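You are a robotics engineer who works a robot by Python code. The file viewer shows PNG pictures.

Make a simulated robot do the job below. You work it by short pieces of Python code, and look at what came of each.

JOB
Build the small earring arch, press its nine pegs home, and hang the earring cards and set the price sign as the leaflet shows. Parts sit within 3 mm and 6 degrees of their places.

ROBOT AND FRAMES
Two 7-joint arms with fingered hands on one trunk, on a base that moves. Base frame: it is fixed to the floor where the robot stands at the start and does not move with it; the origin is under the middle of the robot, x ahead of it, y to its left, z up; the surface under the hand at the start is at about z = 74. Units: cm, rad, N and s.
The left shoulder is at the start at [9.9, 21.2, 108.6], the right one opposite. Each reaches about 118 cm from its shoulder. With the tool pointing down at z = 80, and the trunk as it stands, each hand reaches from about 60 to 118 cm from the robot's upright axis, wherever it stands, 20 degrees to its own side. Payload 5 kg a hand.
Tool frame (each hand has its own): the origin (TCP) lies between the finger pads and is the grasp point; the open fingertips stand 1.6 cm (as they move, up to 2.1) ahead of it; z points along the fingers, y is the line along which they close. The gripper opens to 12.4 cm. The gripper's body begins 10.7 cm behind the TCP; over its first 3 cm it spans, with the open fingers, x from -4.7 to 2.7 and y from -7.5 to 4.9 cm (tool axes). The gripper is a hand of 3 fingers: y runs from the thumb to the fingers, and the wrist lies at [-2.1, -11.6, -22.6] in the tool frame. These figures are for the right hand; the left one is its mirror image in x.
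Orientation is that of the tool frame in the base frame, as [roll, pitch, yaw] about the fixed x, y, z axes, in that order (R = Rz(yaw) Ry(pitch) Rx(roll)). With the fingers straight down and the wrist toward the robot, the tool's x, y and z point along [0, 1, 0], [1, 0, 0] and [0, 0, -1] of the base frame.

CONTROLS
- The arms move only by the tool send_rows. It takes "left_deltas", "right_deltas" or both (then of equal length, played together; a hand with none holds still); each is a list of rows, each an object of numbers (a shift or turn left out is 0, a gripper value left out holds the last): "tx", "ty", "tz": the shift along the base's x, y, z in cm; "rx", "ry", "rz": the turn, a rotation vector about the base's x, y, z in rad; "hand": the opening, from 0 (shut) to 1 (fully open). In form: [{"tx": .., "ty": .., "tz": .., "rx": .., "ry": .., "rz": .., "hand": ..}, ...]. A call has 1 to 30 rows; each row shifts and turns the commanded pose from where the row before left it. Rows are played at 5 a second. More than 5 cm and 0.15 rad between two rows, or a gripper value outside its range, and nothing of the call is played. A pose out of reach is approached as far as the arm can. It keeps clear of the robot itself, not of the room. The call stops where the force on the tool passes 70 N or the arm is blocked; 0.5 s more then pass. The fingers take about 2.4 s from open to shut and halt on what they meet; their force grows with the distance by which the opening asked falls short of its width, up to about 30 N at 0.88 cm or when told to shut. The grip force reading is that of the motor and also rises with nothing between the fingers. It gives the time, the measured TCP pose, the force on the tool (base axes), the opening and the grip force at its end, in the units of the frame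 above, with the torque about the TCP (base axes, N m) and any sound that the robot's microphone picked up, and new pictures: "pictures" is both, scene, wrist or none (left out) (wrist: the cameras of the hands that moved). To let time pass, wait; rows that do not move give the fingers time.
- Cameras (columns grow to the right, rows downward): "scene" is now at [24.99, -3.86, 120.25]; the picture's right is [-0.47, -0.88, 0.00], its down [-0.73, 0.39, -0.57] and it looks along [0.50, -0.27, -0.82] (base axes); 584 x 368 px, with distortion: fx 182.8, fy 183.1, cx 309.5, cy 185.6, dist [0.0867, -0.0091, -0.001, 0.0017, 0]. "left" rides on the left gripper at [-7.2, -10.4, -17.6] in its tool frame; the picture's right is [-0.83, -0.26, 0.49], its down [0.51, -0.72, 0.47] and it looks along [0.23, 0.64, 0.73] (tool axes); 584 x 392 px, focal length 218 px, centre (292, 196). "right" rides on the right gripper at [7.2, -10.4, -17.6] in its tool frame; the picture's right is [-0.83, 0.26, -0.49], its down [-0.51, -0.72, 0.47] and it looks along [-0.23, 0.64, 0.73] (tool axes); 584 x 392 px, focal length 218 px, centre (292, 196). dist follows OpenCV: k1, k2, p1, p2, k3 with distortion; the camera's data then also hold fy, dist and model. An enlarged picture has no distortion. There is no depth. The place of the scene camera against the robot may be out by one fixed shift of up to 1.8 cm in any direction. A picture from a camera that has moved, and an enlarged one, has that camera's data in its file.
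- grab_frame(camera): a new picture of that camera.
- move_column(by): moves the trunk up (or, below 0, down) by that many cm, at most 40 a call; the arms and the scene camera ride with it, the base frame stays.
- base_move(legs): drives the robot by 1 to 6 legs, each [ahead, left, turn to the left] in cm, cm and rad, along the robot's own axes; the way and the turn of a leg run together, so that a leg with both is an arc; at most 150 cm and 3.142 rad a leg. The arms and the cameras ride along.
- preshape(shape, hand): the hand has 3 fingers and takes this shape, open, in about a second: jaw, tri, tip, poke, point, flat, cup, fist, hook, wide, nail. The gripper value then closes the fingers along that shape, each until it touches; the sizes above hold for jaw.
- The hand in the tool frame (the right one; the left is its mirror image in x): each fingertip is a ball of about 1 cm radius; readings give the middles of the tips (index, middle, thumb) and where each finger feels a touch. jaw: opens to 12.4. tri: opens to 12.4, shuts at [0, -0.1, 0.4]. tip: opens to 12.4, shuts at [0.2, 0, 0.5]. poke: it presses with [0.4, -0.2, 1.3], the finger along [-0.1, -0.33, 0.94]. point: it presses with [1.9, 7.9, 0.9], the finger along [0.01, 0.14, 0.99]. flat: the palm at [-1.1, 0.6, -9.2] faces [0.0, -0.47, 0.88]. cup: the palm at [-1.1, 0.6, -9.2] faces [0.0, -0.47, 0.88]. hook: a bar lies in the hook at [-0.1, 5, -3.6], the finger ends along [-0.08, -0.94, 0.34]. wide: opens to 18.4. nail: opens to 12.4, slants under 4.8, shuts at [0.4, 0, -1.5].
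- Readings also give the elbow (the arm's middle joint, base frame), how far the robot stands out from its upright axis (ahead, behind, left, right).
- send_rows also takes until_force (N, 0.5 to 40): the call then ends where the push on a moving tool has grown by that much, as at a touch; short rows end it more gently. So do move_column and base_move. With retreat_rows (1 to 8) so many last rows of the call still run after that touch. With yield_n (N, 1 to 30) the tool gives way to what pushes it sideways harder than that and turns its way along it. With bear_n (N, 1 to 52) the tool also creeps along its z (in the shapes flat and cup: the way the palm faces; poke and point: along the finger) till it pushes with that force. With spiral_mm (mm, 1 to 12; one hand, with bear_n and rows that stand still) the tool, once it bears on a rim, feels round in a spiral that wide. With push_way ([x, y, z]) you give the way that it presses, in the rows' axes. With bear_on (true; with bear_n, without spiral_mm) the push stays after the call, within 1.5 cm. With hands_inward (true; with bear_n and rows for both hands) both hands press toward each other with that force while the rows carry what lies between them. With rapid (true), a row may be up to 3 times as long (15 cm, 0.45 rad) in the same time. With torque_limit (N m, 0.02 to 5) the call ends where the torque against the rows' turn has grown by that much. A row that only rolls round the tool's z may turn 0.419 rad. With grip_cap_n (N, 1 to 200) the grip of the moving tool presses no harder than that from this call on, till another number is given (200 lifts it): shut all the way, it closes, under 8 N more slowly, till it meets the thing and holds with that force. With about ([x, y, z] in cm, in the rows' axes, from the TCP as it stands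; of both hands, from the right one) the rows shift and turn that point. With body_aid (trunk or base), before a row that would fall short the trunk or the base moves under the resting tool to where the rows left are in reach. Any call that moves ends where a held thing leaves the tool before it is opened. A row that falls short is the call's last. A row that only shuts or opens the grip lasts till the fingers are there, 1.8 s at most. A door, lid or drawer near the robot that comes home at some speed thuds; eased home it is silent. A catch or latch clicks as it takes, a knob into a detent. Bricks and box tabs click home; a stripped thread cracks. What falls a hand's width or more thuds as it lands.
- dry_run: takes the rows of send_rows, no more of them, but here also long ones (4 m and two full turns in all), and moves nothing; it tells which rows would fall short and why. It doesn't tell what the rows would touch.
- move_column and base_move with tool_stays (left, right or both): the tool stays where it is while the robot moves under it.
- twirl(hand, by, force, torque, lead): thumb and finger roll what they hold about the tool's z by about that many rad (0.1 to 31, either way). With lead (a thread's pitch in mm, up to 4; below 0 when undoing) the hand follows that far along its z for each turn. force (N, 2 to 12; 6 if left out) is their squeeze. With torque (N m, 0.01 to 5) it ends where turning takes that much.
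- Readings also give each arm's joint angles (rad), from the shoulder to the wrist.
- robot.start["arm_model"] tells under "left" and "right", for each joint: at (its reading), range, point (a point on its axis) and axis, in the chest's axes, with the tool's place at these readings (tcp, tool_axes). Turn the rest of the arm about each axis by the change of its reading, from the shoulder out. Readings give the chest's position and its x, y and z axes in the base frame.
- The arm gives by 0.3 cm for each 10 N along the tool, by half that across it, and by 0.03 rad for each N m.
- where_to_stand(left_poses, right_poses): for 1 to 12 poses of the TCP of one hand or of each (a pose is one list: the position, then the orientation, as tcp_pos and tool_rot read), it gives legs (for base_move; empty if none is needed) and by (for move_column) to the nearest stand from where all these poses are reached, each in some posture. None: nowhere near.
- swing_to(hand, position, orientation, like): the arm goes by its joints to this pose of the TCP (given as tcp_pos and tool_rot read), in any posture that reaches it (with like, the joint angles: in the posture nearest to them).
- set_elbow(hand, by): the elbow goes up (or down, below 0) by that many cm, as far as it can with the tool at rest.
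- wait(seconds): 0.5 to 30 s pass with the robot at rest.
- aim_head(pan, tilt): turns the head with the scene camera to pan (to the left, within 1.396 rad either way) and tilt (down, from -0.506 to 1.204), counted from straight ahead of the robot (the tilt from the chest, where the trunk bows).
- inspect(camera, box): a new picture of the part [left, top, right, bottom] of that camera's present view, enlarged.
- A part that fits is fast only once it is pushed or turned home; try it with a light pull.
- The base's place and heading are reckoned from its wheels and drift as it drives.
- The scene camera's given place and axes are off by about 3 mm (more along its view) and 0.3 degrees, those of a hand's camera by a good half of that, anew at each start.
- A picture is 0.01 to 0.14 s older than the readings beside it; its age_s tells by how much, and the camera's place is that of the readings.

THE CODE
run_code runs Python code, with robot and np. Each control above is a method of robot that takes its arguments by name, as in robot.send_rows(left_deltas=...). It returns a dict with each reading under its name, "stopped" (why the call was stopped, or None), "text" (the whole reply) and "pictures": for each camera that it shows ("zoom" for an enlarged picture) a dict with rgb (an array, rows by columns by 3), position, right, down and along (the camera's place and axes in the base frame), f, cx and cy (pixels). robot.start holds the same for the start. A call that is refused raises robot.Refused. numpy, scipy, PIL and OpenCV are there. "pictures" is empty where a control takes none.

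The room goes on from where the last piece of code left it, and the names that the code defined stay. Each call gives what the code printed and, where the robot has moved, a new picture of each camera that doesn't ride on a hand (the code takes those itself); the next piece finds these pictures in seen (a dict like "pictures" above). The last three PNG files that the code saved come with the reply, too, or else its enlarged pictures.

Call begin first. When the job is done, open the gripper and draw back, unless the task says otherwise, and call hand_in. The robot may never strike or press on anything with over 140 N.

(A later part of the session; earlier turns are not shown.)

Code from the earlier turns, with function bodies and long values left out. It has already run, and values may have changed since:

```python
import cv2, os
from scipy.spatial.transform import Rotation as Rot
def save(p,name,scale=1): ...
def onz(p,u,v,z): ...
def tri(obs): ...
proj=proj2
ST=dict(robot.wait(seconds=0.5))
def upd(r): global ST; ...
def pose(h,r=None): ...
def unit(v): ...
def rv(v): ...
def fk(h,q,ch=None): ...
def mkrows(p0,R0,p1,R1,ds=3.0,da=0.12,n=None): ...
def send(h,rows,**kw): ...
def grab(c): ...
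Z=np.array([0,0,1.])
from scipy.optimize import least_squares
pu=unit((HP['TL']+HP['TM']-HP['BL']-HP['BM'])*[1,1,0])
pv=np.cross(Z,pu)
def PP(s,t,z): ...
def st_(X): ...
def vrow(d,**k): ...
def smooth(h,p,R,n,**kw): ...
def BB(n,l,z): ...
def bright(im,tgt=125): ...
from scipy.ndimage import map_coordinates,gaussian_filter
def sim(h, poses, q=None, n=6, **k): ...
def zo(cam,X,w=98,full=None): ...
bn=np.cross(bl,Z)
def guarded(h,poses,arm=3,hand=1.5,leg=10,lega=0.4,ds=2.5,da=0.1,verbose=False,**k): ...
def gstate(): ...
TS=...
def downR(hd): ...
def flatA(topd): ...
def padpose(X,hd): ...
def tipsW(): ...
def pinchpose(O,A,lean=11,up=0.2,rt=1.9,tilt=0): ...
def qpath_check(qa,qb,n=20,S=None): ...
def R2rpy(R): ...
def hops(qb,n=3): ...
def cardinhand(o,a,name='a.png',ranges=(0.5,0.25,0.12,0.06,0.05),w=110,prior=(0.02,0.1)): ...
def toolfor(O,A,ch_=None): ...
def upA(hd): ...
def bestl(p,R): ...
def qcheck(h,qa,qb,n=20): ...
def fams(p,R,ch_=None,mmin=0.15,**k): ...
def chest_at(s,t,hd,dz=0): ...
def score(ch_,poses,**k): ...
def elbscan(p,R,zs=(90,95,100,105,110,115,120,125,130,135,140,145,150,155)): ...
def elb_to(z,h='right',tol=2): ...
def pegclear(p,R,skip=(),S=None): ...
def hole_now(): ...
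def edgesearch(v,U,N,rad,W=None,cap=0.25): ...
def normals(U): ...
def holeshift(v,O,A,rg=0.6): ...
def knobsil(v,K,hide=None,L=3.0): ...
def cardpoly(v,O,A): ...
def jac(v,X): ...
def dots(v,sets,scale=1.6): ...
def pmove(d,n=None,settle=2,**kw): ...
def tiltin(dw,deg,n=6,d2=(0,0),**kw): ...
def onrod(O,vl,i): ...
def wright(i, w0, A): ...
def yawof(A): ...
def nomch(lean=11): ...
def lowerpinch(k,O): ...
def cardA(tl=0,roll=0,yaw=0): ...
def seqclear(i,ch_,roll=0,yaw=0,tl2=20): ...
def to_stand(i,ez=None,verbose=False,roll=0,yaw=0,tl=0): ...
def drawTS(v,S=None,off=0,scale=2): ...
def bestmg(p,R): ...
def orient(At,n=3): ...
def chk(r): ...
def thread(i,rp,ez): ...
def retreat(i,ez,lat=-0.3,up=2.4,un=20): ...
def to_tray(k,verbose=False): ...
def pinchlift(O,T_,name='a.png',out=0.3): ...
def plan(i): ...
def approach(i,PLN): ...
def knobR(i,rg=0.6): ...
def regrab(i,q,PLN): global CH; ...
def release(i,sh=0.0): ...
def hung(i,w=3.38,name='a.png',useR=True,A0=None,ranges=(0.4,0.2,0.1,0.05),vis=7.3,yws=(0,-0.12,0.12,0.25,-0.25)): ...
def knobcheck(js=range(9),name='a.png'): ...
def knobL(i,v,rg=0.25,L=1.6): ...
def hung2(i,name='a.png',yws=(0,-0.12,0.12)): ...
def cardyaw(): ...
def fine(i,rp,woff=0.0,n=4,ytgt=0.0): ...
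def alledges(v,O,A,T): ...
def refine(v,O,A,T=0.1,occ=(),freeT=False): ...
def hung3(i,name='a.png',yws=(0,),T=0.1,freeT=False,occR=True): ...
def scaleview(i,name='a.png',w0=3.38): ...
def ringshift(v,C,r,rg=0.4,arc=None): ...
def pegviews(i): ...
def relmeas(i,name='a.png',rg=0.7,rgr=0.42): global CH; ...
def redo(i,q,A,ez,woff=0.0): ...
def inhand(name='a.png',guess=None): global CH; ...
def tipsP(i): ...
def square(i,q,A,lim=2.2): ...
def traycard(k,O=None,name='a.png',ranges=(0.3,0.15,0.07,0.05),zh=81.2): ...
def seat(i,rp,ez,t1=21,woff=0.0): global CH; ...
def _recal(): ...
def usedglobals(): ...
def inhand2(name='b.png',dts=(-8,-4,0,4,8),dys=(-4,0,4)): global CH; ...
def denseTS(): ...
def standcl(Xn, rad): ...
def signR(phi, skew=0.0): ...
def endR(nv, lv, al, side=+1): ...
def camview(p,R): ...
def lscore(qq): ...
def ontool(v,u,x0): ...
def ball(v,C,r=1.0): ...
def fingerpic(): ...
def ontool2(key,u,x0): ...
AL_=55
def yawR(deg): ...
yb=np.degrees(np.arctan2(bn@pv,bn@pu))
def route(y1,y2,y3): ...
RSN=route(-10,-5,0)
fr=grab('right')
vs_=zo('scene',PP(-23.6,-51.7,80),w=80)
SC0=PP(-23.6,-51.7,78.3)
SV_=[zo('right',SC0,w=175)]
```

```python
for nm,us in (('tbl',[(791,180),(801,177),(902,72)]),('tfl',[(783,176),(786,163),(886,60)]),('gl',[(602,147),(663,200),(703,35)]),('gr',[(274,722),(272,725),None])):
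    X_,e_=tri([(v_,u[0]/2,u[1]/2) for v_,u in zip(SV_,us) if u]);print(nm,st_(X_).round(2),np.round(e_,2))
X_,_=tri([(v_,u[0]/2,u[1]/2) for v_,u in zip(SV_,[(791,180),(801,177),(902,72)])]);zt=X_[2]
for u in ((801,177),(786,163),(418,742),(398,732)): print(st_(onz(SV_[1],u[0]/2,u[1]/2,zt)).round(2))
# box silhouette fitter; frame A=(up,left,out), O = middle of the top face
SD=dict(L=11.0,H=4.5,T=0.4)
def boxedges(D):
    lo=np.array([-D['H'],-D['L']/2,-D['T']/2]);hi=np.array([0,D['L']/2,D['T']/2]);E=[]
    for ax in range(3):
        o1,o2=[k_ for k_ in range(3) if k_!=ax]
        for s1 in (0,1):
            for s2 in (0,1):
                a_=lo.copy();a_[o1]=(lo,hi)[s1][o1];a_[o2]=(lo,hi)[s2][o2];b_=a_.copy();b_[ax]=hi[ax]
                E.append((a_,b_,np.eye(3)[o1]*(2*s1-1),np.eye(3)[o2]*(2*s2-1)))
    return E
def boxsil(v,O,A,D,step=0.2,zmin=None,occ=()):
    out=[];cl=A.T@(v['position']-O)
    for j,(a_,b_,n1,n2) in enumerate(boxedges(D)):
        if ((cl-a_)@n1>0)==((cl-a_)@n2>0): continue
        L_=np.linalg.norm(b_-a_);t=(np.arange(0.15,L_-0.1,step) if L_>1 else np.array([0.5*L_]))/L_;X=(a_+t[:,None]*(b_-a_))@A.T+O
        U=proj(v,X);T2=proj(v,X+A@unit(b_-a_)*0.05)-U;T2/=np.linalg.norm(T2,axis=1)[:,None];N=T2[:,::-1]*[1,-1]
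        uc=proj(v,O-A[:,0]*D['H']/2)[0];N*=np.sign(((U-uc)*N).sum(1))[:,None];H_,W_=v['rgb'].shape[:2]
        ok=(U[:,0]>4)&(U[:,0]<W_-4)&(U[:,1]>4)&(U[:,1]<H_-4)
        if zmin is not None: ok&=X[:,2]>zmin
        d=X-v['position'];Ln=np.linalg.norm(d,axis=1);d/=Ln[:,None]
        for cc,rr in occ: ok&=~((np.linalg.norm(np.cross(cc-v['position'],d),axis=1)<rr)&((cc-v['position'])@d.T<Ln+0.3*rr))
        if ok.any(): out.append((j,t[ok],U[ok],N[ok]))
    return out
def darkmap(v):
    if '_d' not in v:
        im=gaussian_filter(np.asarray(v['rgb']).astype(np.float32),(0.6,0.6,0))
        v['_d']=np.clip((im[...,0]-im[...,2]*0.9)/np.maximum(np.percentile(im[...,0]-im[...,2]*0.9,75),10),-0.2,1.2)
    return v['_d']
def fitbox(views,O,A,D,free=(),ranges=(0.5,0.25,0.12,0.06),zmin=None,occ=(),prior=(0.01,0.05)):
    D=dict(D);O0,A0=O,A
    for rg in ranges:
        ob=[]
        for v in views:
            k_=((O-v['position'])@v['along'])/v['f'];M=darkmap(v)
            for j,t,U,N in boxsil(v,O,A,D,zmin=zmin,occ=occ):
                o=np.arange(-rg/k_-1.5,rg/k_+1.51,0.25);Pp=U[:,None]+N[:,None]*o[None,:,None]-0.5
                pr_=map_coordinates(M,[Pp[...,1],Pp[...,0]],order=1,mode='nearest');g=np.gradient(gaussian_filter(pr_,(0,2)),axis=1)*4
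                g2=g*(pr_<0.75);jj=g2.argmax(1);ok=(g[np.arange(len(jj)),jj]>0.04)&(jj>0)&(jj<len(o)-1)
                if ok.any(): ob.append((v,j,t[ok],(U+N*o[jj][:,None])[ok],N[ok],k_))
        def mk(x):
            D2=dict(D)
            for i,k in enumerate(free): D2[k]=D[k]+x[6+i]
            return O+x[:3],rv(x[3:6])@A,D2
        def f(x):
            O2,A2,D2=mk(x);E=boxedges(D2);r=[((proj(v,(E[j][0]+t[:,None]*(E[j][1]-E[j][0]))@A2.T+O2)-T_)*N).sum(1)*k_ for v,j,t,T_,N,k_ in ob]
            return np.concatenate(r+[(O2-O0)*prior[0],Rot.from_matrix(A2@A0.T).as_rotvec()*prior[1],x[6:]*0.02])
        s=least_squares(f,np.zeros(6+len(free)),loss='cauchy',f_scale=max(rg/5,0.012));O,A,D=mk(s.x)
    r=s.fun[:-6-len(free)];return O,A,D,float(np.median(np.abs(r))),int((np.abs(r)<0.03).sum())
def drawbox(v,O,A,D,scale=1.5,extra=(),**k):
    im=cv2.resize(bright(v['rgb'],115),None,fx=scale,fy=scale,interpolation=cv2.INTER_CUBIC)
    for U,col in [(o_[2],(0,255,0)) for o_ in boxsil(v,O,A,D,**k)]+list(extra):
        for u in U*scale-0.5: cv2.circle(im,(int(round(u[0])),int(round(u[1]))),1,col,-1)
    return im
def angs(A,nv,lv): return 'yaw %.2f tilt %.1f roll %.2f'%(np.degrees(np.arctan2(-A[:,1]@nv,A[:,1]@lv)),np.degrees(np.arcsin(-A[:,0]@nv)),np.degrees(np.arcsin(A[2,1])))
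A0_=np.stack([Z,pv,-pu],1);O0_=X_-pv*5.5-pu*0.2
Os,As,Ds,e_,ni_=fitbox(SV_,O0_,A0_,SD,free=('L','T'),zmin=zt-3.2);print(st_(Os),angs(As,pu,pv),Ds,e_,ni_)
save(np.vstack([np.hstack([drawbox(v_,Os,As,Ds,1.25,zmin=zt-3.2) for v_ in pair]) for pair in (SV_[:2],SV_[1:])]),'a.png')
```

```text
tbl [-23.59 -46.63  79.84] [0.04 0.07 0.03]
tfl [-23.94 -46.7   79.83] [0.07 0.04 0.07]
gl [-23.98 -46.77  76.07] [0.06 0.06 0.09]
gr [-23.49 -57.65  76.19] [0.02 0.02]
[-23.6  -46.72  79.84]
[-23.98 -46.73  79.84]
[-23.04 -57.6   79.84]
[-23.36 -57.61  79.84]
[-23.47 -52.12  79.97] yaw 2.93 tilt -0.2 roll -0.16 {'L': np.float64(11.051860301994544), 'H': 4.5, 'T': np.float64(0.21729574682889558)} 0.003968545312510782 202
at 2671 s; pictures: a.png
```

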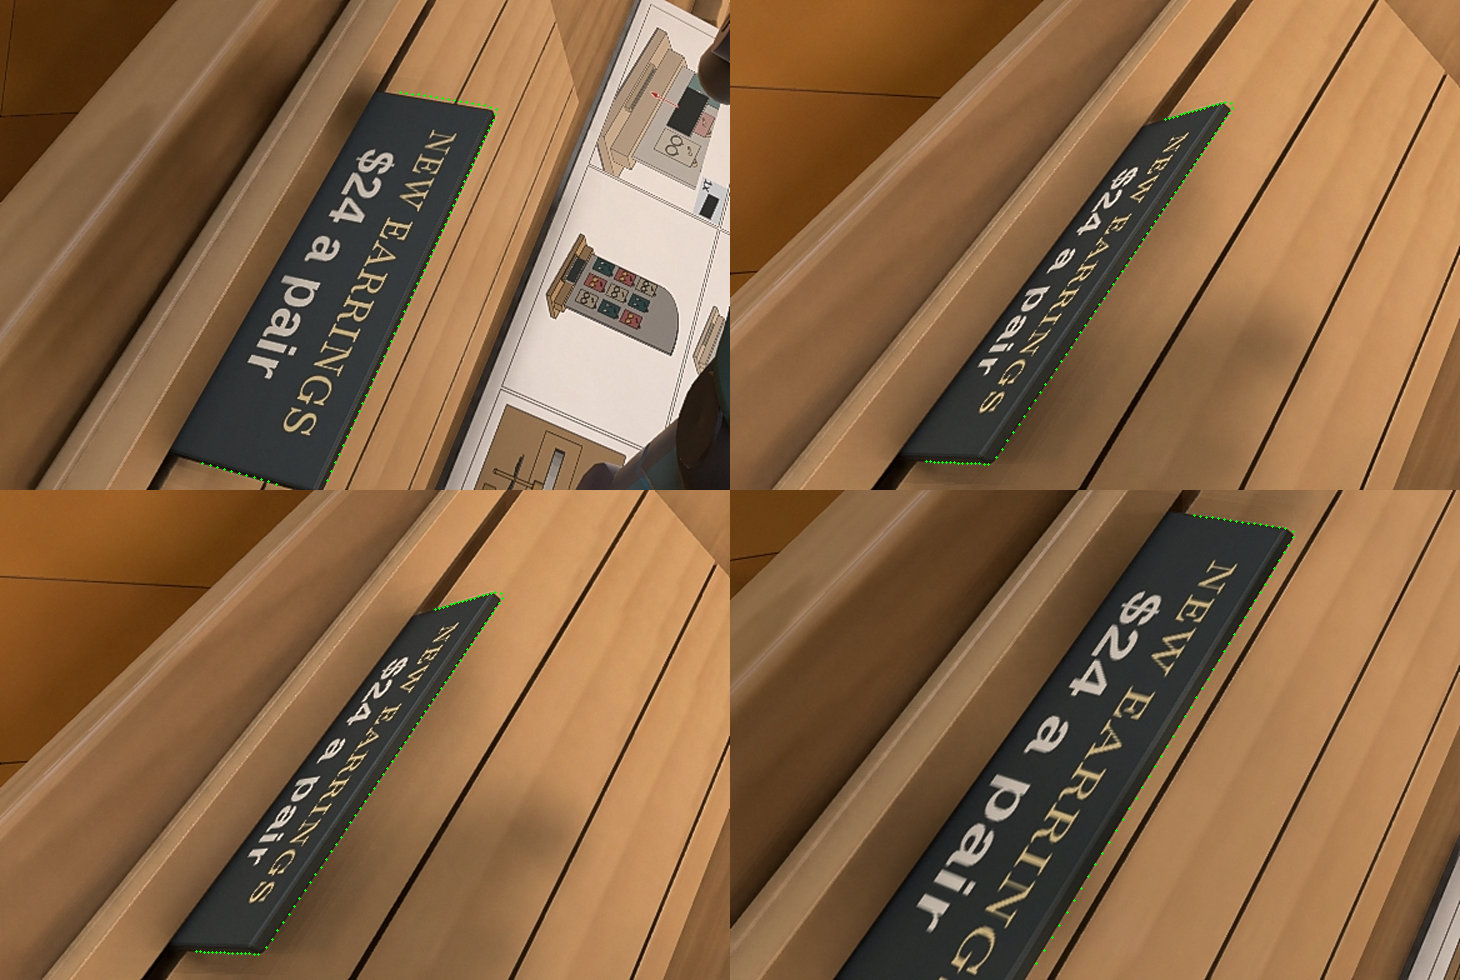

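```python
SD=dict(L=11.0,H=4.5,T=0.36)
Os,As,_,e_,ni_=fitbox(SV_,Os,As,SD,zmin=zt-3.2,ranges=(0.2,0.1,0.06));print(st_(Os),angs(As,pu,pv),e_,ni_)
TM=np.array([0.0,-0.05,0.45])
def signgrip(O,A,down=1.3,behind=0.25):
    lv=unit(A[:,1]*[1,1,0]);nv=np.cross(lv,Z);R=endR(nv,lv,AL_,1);return O-Z*down+nv*behind-R@TM,R
def signocc():
    pp,RR=pose('right');T_=np.array(ST['right_fingertips']);o=[]
    for k_,d_,r_ in ((0,np.array([0,-0.26,-0.97]),1.2),(2,np.array([0,0.32,-0.95]),1.35)):
        o+=[(pp+RR@(T_[k_]+d_*s_),r_+0.25*(s_>1.5)) for s_ in (0,1,2,3,4,5.5)]
    return o+[(pp+RR@s_[:3],s_[3]+0.3) for s_ in TS[[7,8,9,10,11,12,13,17,18,19]]]
def signviews(O,A):
    fr=grab('right');return [zo('right',O-A[:,0]*2.2+A[:,1]*l_,w=150,full=fr) for l_ in (3.0,-3.3)]
pg,Rg=signgrip(Os,As)
send('right',[{'hand':1.0},{}])
guarded('right',[(pg-Rg[:,2]*5+Z*3,Rg)],arm=4,hand=0.5,leg=12,lega=0.3,verbose=True);smooth('right',pg-Rg[:,2]*3,Rg,5);upd(robot.wait(seconds=0.7));gstate()
vv_=signviews(Os,As);O2,A2,_,e_,ni_=fitbox(vv_,Os,As,SD,zmin=zt-3.4,occ=signocc(),prior=(0.02,0.5));print(st_(O2),angs(A2,pu,pv),e_,ni_)
save(np.vstack([drawbox(v_,O2,A2,SD,1.5,zmin=zt-3.4,occ=signocc()) for v_ in vv_]),'a.png')
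```

```text
[-23.54 -52.14  79.96] yaw 2.91 tilt 2.1 roll -0.19 0.006197213744105137 187
   [ 0.02  1.77 -1.32  1.38 -2.21 -1.35  2.29] (19.4, 5.8) pred 19.5
  op 11.19 gf 0.1 None [0.04, 7.17, 0.28] [0.0, -7.15, 0.23] [-0.24, -0.14, -0.24] z 80.89
[-23.3  -51.99  79.81] yaw 2.74 tilt 0.2 roll -0.08 0.001441708722887798 107
at 2680 s; pictures: scene, a.png
```

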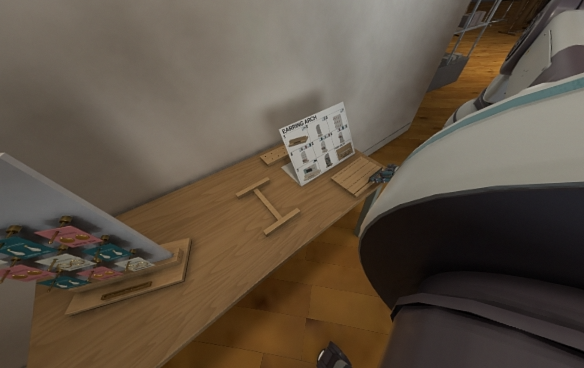

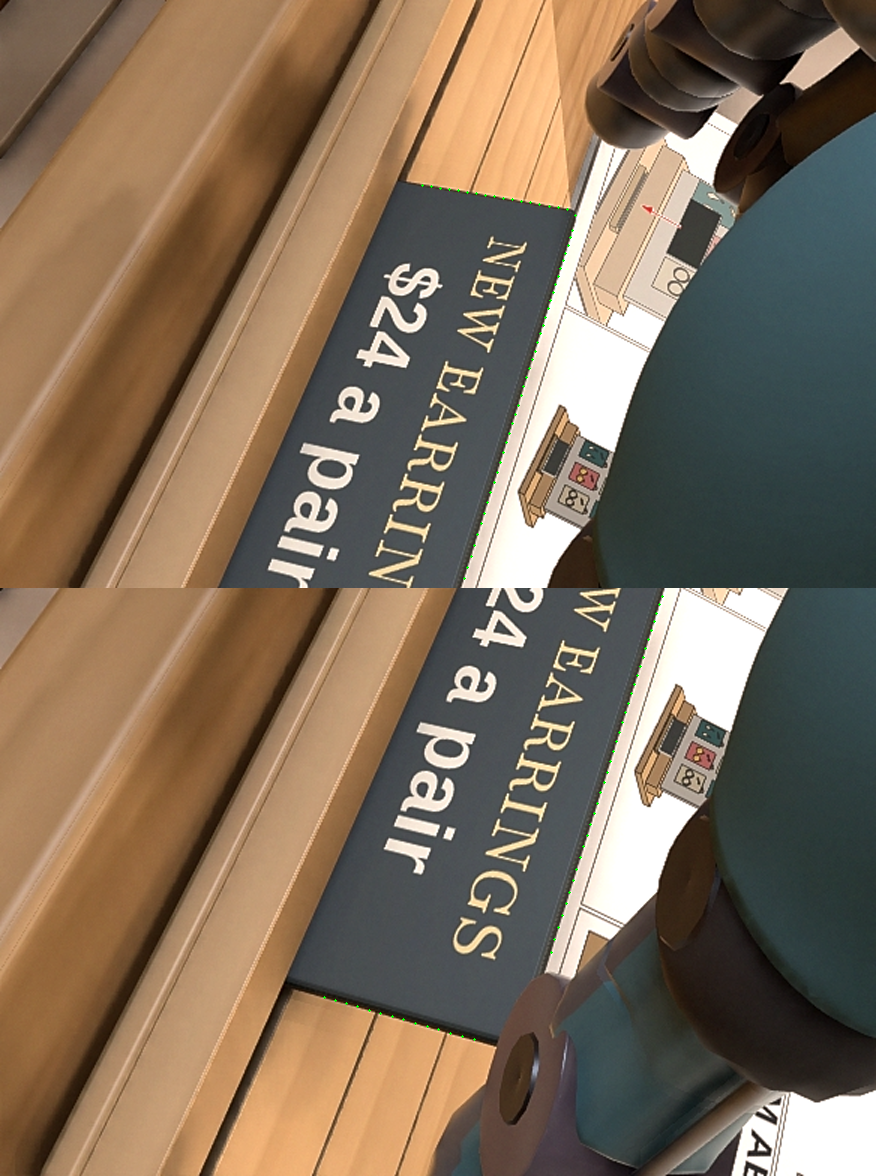

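```python
Om=(Os+O2)/2;Am=A2;pg,Rg=signgrip(Om,Am)
pp,RR=pose('right');r=send('right',mkrows(pp,RR,pg,Rg,n=8)+[{}],until_force=2.5);print(r['stopped']);upd(robot.wait(seconds=0.7));gstate()
vv_=signviews(Om,Am);O2,A2,_,e_,ni_=fitbox(vv_,Om,Am,SD,zmin=zt-3.4,occ=signocc(),prior=(0.05,0.5));print(st_(O2),angs(A2,pu,pv),e_,ni_)
pp,RR=pose('right');print('tips (up,left,out)',[(A2.T@(pp+RR@np.array(t)-O2)).round(2).tolist() for t in ST['right_fingertips']],[(Am.T@(pp+RR@np.array(t)-Om)).round(2).tolist() for t in ST['right_fingertips']])
save(np.vstack([drawbox(v_,O2,A2,SD,1.5,zmin=zt-3.4,occ=signocc()) for v_ in vv_]),'a.png')
vs_=zo('scene',Om,w=80);save(bright(vs_['rgb']),'b.png',2)
```

```text
None
  op 11.19 gf 0.1 None [0.04, 7.17, 0.28] [0.0, -7.15, 0.23] [0.07, 0.12, -0.04] z 78.72
[-23.42 -51.98  79.81] yaw 2.33 tilt 0.1 roll -0.16 0.004054961786806001 62
tips (up,left,out) [[-1.28, 7.03, 0.21], [3.21, -0.69, 4.17], [-1.23, -7.29, 0.12]] [[-1.37, 7.1, 0.16], [3.14, -0.57, 4.17], [-1.29, -7.22, 0.17]]
at 2687 s; pictures: scene, a.png, b.png
```

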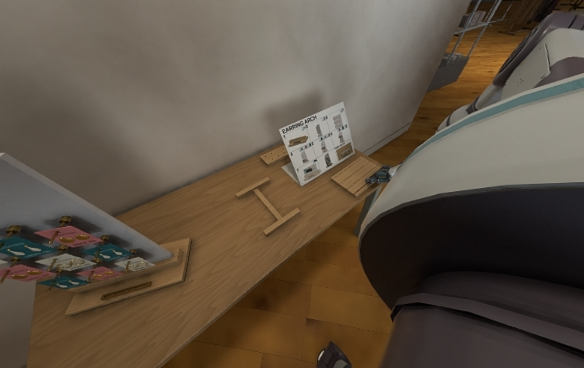

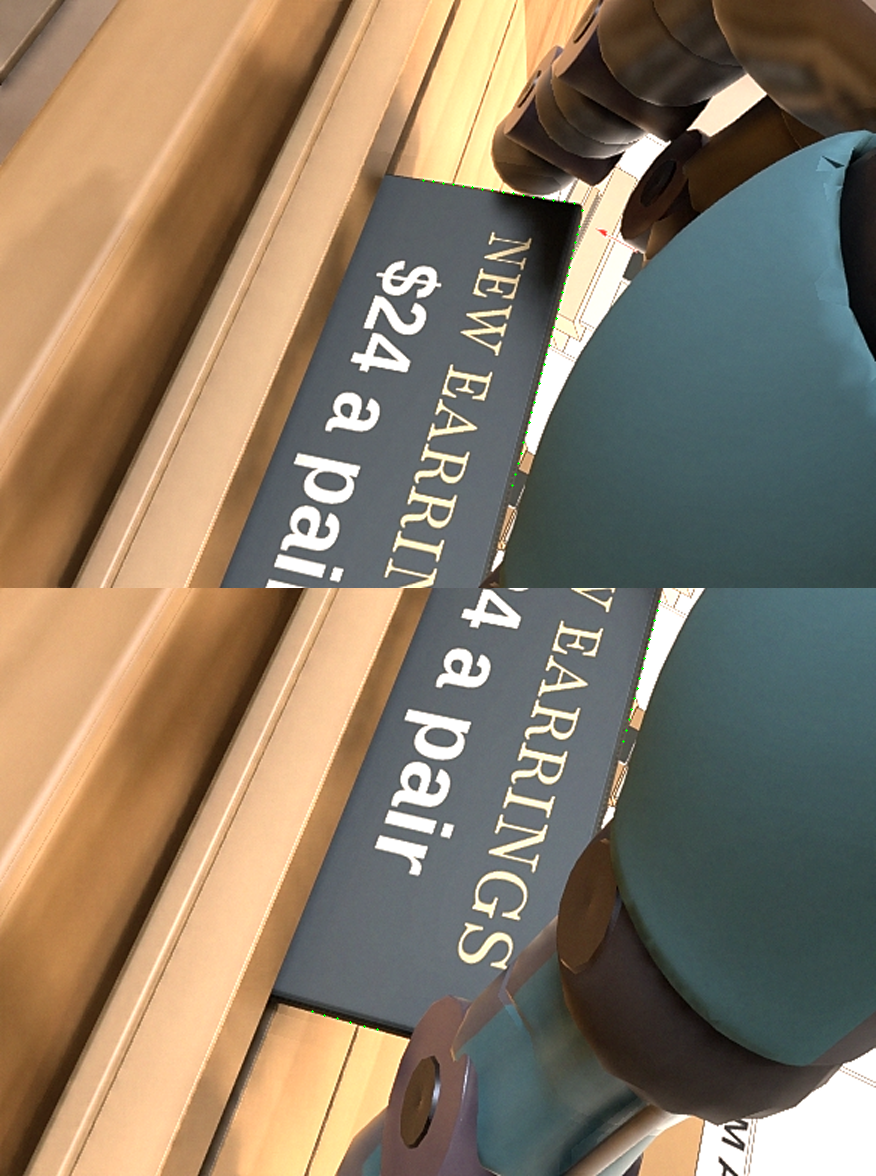

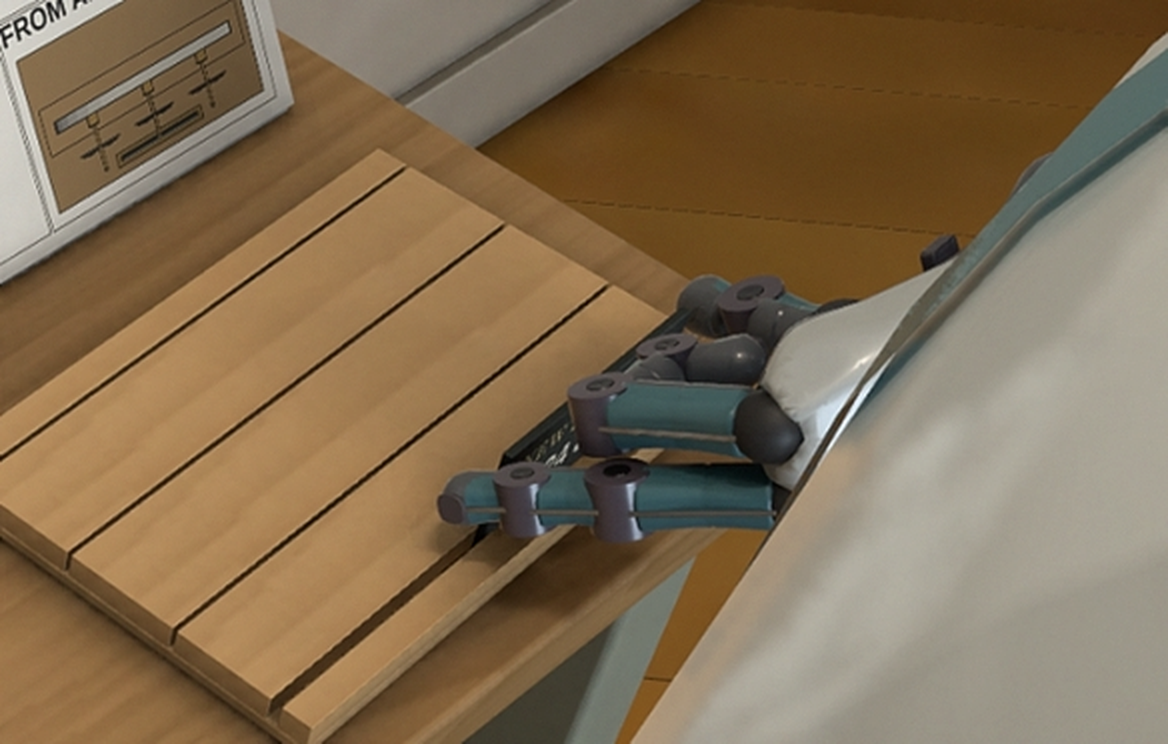

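```python
Om=(Om+O2)/2
send('right',[vrow(-Am[:,2]*0.16+Am[:,1]*0.05)]*2+[{},{}])
r=send('right',[{'hand':0.9},{},{'hand':0.6},{},{},{}],grip_cap_n=7);upd(robot.wait(seconds=1.0));gstate();print(r['stopped'])
def signrel(O,A):
    pp,RR=pose('right');f_=lambda L:[None if t is None else (A.T@(pp+RR@np.array(t)-O)).round(2).tolist() for t in L]
    print('  tips',f_(ST['right_fingertips'])[::2],'touch',f_(ST.get('right_touch') or []))
signrel(Om,Am)
vv_=signviews(Om,Am);O2,A2,_,e_,ni_=fitbox(vv_,Om,Am,SD,zmin=zt-3.4,occ=signocc(),prior=(0.05,0.5));print(st_(O2),angs(A2,pu,pv),e_,ni_)
save(np.vstack([drawbox(v_,O2,A2,SD,1.5,zmin=zt-3.4,occ=signocc()) for v_ in vv_]),'a.png')
vs_=zo('scene',Om,w=80);save(bright(vs_['rgb']),'b.png',2)
```

```text
op 11.32 gf 6.8 [[0.18, 5.37, 0.02], None, [0.05, -5.64, 0.01]] [0.0, 6.32, 0.6] [0.08, -6.7, 0.4] [-2.03, 0.09, 0.08] z 78.8
None
  tips [[-1.4, 6.34, -0.43], [-1.34, -6.68, -0.24]] touch [[-1.21, 5.39, 0.15], None, [-1.09, -5.62, 0.07]]
[-23.2  -52.2   79.91] yaw 2.25 tilt -3.6 roll -0.20 0.001467558022768762 53
at 2692 s; pictures: scene, a.png, b.png
```

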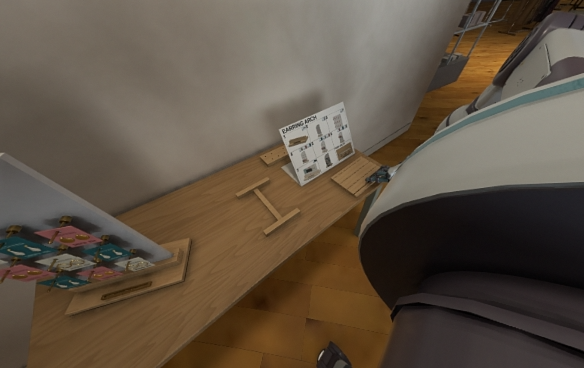

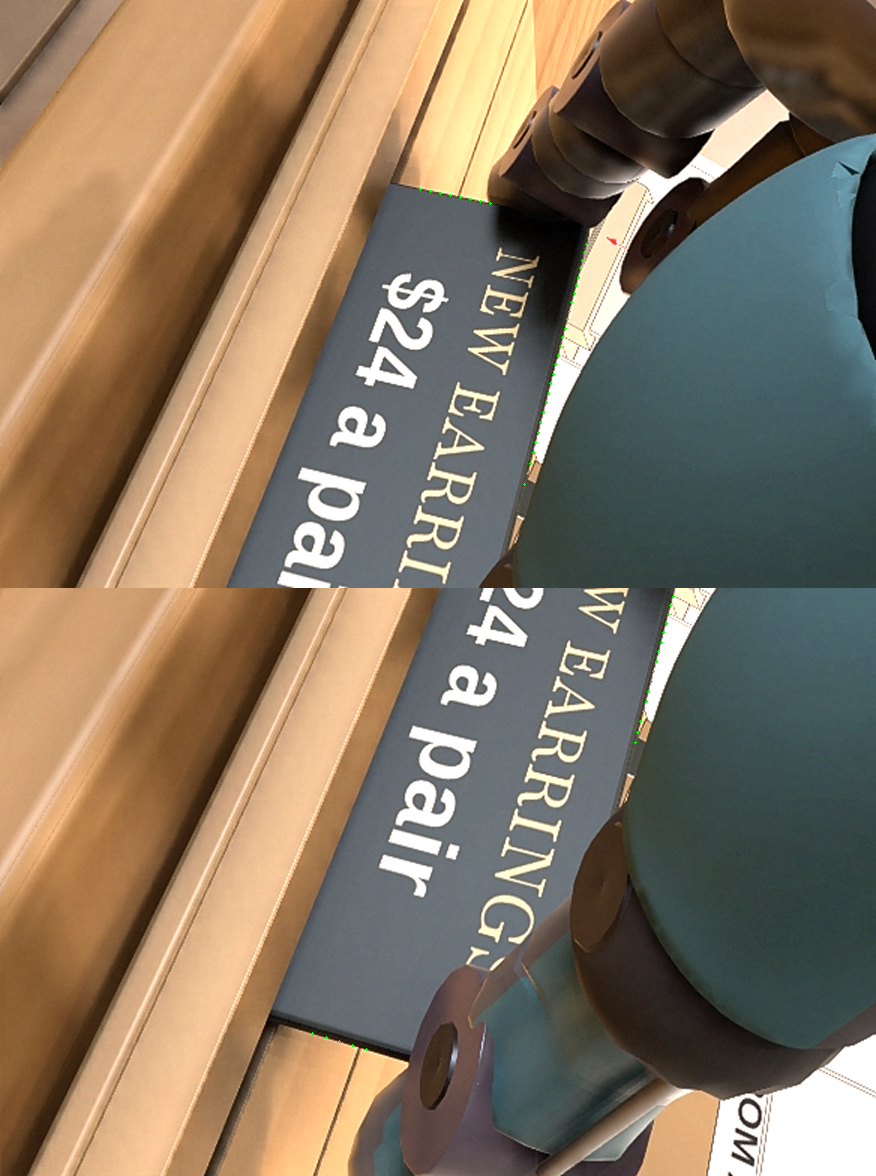

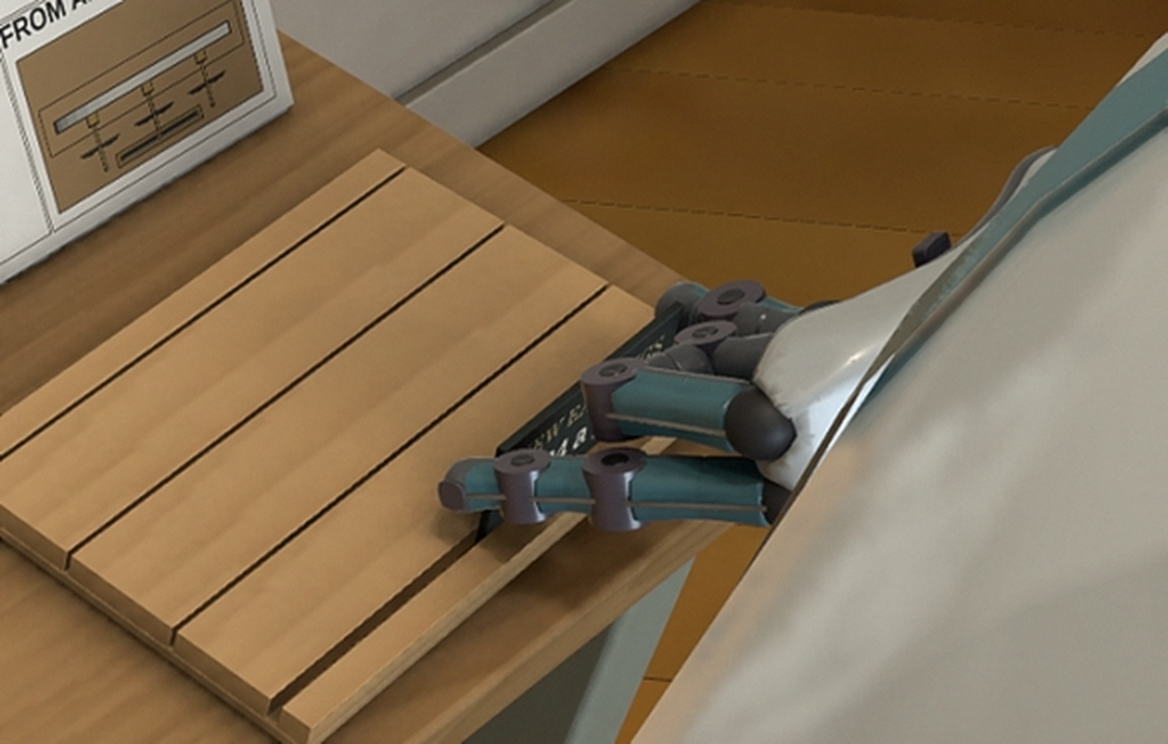

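```python
send('right',[vrow(Am[:,2]*0.1)]*2+[{},{}]);upd(robot.wait(seconds=1.0));gstate();signrel(Om,Am)
def signtrack(v0,v1):
    # image shift of the sign's lettering between two equal zooms (px)
    a_=cv2.cvtColor(np.asarray(v0['rgb']).astype(np.uint8),cv2.COLOR_RGB2GRAY);b_=cv2.cvtColor(np.asarray(v1['rgb']).astype(np.uint8),cv2.COLOR_RGB2GRAY);return a_,b_
def signhand(O,A,name='a.png',zmin=None,prior=(0.05,0.3),free=(),ranges=(0.5,0.25,0.12,0.06)):
    global SH
    vv_=signviews(O,A);O2,A2,D_,e_,ni_=fitbox(vv_,O,A,SD,free=free,zmin=zmin,occ=signocc(),prior=prior,ranges=ranges);pp,RR=pose('right');SH=(RR.T@(O2-pp),RR.T@A2)
    print('in hand',SH[0].round(2),'up',SH[1][:,0].round(3),'left',SH[1][:,1].round(3),'tilt vs hand %.1f'%(np.degrees(np.arctan2(-SH[1][0,0],-SH[1][2,0]))-AL_),round(e_,4),ni_,D_ if free else '')
    if name: save(np.vstack([drawbox(v_,O2,A2,D_,1.5,zmin=zmin,occ=signocc()) for v_ in vv_]),name)
    return O2,A2,D_
O2,A2,_=signhand(Om,Am,zmin=zt-3.4);print(st_(O2),angs(A2,pu,pv))
for k_ in range(2):
    upd(robot.wait(seconds=8));gstate();O2,A2,_=signhand(O2,A2,zmin=zt-3.4);print(st_(O2),angs(A2,pu,pv))
```

```text
op 11.3 gf 7.0 [[0.02, 5.33, -0.02], None, [-0.01, -5.61, -0.03]] [0.0, 6.32, 0.6] [0.08, -6.7, 0.4] [0.02, 0.41, -0.41] z 78.78
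  tips [[-1.42, 6.29, -0.31], [-1.36, -6.73, -0.12]] touch [[-1.08, 5.3, 0.2], None, [-1.04, -5.64, 0.18]]
in hand [-1.09 -0.14 -0.39] up [-0.84  0.   -0.53] left [-0.01  1.    0.02] tilt vs hand 2.7 0.0028 53 
[-23.27 -52.19  79.89] yaw 1.30 tilt -2.9 roll -0.37
  op 11.3 gf 7.4 [[0.0, 5.4, 0.01], None, [0.02, -5.62, 0.0]] [0.0, 6.32, 0.6] [0.08, -6.7, 0.4] [-0.16, 0.52, 0.01] z 78.78
in hand [-1.09 -0.15 -0.39] up [-0.85  0.   -0.53] left [-0.01  1.    0.03] tilt vs hand 3.0 0.0026 51 
[-23.27 -52.19  79.9 ] yaw 1.24 tilt -3.2 roll -0.40
  op 11.3 gf 7.3 [[-0.03, 5.35, 0.02], None, [-0.09, -5.62, -0.01]] [0.0, 6.32, 0.6] [0.08, -6.7, 0.4] [-0.06, 0.54, 0.03] z 78.78
in hand [-1.08 -0.15 -0.4 ] up [-0.85  0.   -0.53] left [-0.01  1.    0.03] tilt vs hand 3.1 0.0031 51 
[-23.28 -52.2   79.9 ] yaw 1.17 tilt -3.2 roll -0.41
at 2710 s; pictures: scene, a.png
```

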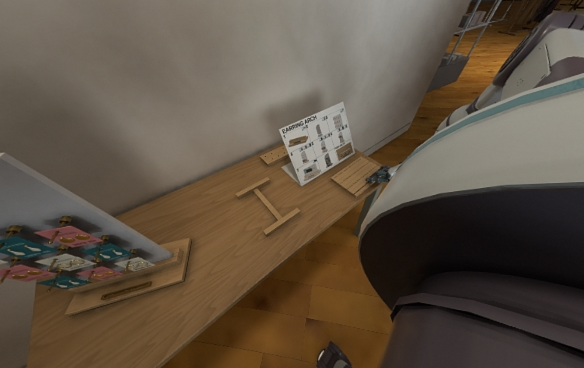

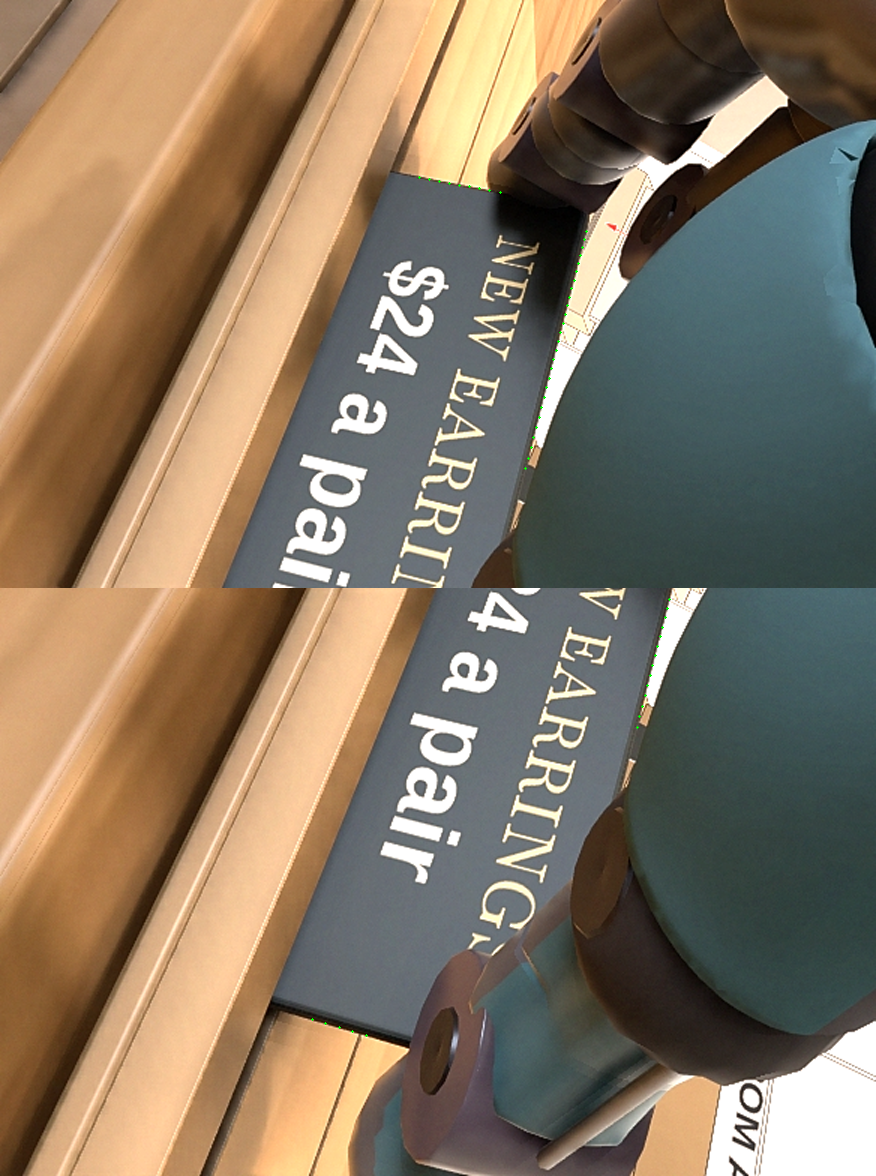

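```python
r=send('right',[vrow(Z*0.17)]*3+[{}],until_force=4);upd(robot.wait(seconds=3));gstate();print(r['stopped'])
def sign_now():
    pp,RR=pose('right');return pp+RR@SH[0],RR@SH[1]
O2,A2,_=signhand(*sign_now(),zmin=zt-3.4,name=None)
t_now=ST.get('right_touch')
if r['stopped'] is None and t_now and t_now[0] and t_now[2] and max(t_now[0][2],t_now[2][2])<0.25:
    r=send('right',[vrow(Z*0.25)]*6+[{}],until_force=4);upd(robot.wait(seconds=3));gstate();print(r['stopped'])
vv_=signviews(*sign_now());save(np.vstack([drawbox(v_,*sign_now(),SD,1.5,occ=signocc()) for v_ in vv_]),'a.png')
```

```text
op 11.3 gf 7.4 [[0.05, 5.41, 0.03], None, [0.08, -5.55, 0.01]] [0.0, 6.32, 0.6] [0.08, -6.7, 0.4] [-0.04, -0.17, -0.38] z 79.21
None
in hand [-0.99 -0.23 -0.35] up [-0.85  0.01 -0.53] left [-0.01  1.    0.03] tilt vs hand 3.2 0.0022 62 
  op 11.41 gf 7.2 [[-0.01, 5.29, 0.23], None, [-0.05, -5.71, -0.03]] [0.14, 6.17, 0.57] [0.05, -6.71, 0.4] [0.05, -0.22, -0.19] z 80.86
None
at 2719 s; pictures: scene, a.png
```

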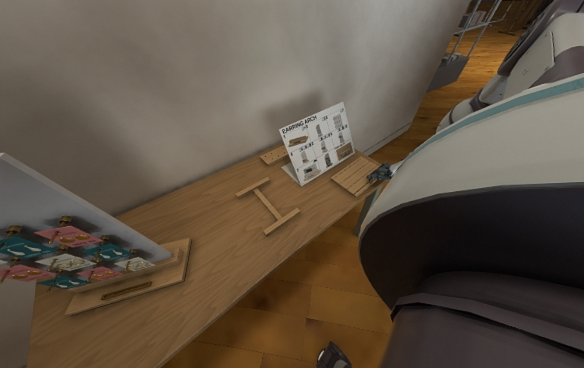

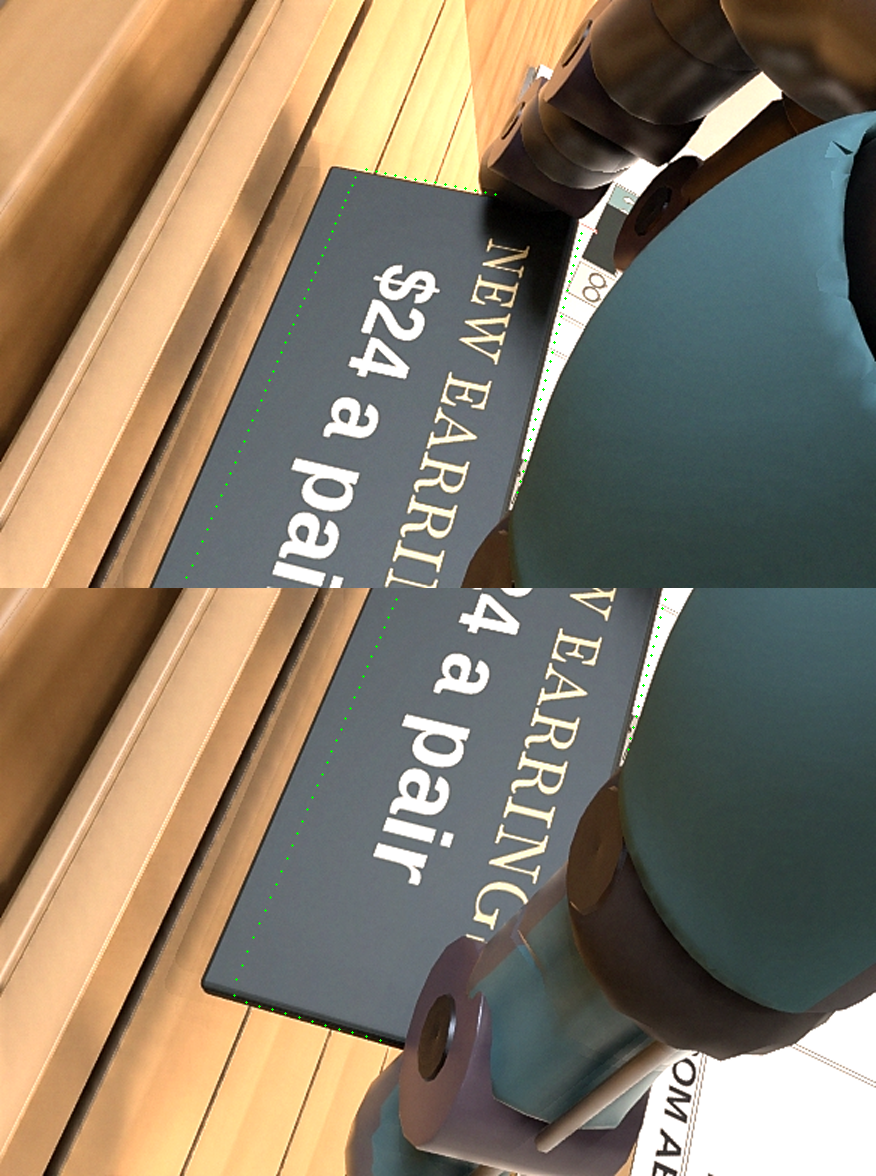

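```python
SD['H']=4.85
O2,A2,D_=signhand(*sign_now(),free=('H',),prior=(0.02,0.1));print(angs(A2,pu,pv));SD['H']=float(D_['H']);signrel(O2,A2)
for k_ in range(2):
    upd(robot.wait(seconds=8));gstate();O2,A2,_=signhand(*sign_now(),prior=(0.02,0.1),ranges=(0.2,0.1,0.06));print(angs(A2,pu,pv))
vs_=zo('scene',O2,w=80);save(bright(vs_['rgb']),'b.png',2)
```

```text
in hand [-1.06 -0.17 -0.03] up [-0.85  0.01 -0.52] left [0.   1.   0.01] tilt vs hand 3.8 0.0007 153 {'L': 11.0, 'H': np.float64(5.000749582067023), 'T': 0.36}
yaw 2.34 tilt -3.7 roll -0.69
  tips [[-1.28, 6.35, 0.16], [-1.23, -6.53, 0.15]] touch [[-0.98, 5.46, 0.36], None, [-0.91, -5.54, 0.48]]
  op 7.46 gf 0.0 None [-0.02, 4.68, 0.54] [-0.05, -4.78, 0.41] [0.04, -0.09, -0.07] z 80.86
in hand [-1.14 -0.16 -0.04] up [-0.83  0.03 -0.55] left [0.03 1.   0.01] tilt vs hand 1.6 0.0374 8 
yaw 3.20 tilt -1.5 roll -1.95
  op 7.46 gf 0.1 None [-0.02, 4.68, 0.54] [-0.05, -4.78, 0.41] [-0.04, -0.03, 0.02] z 80.87
in hand [-1.34 -0.13 -0.02] up [-0.86  0.04 -0.51] left [0.04 1.   0.02] tilt vs hand 4.1 0.0416 14 
yaw 2.82 tilt -4.0 roll -2.61
at 2735 s; pictures: scene, a.png, b.png
```

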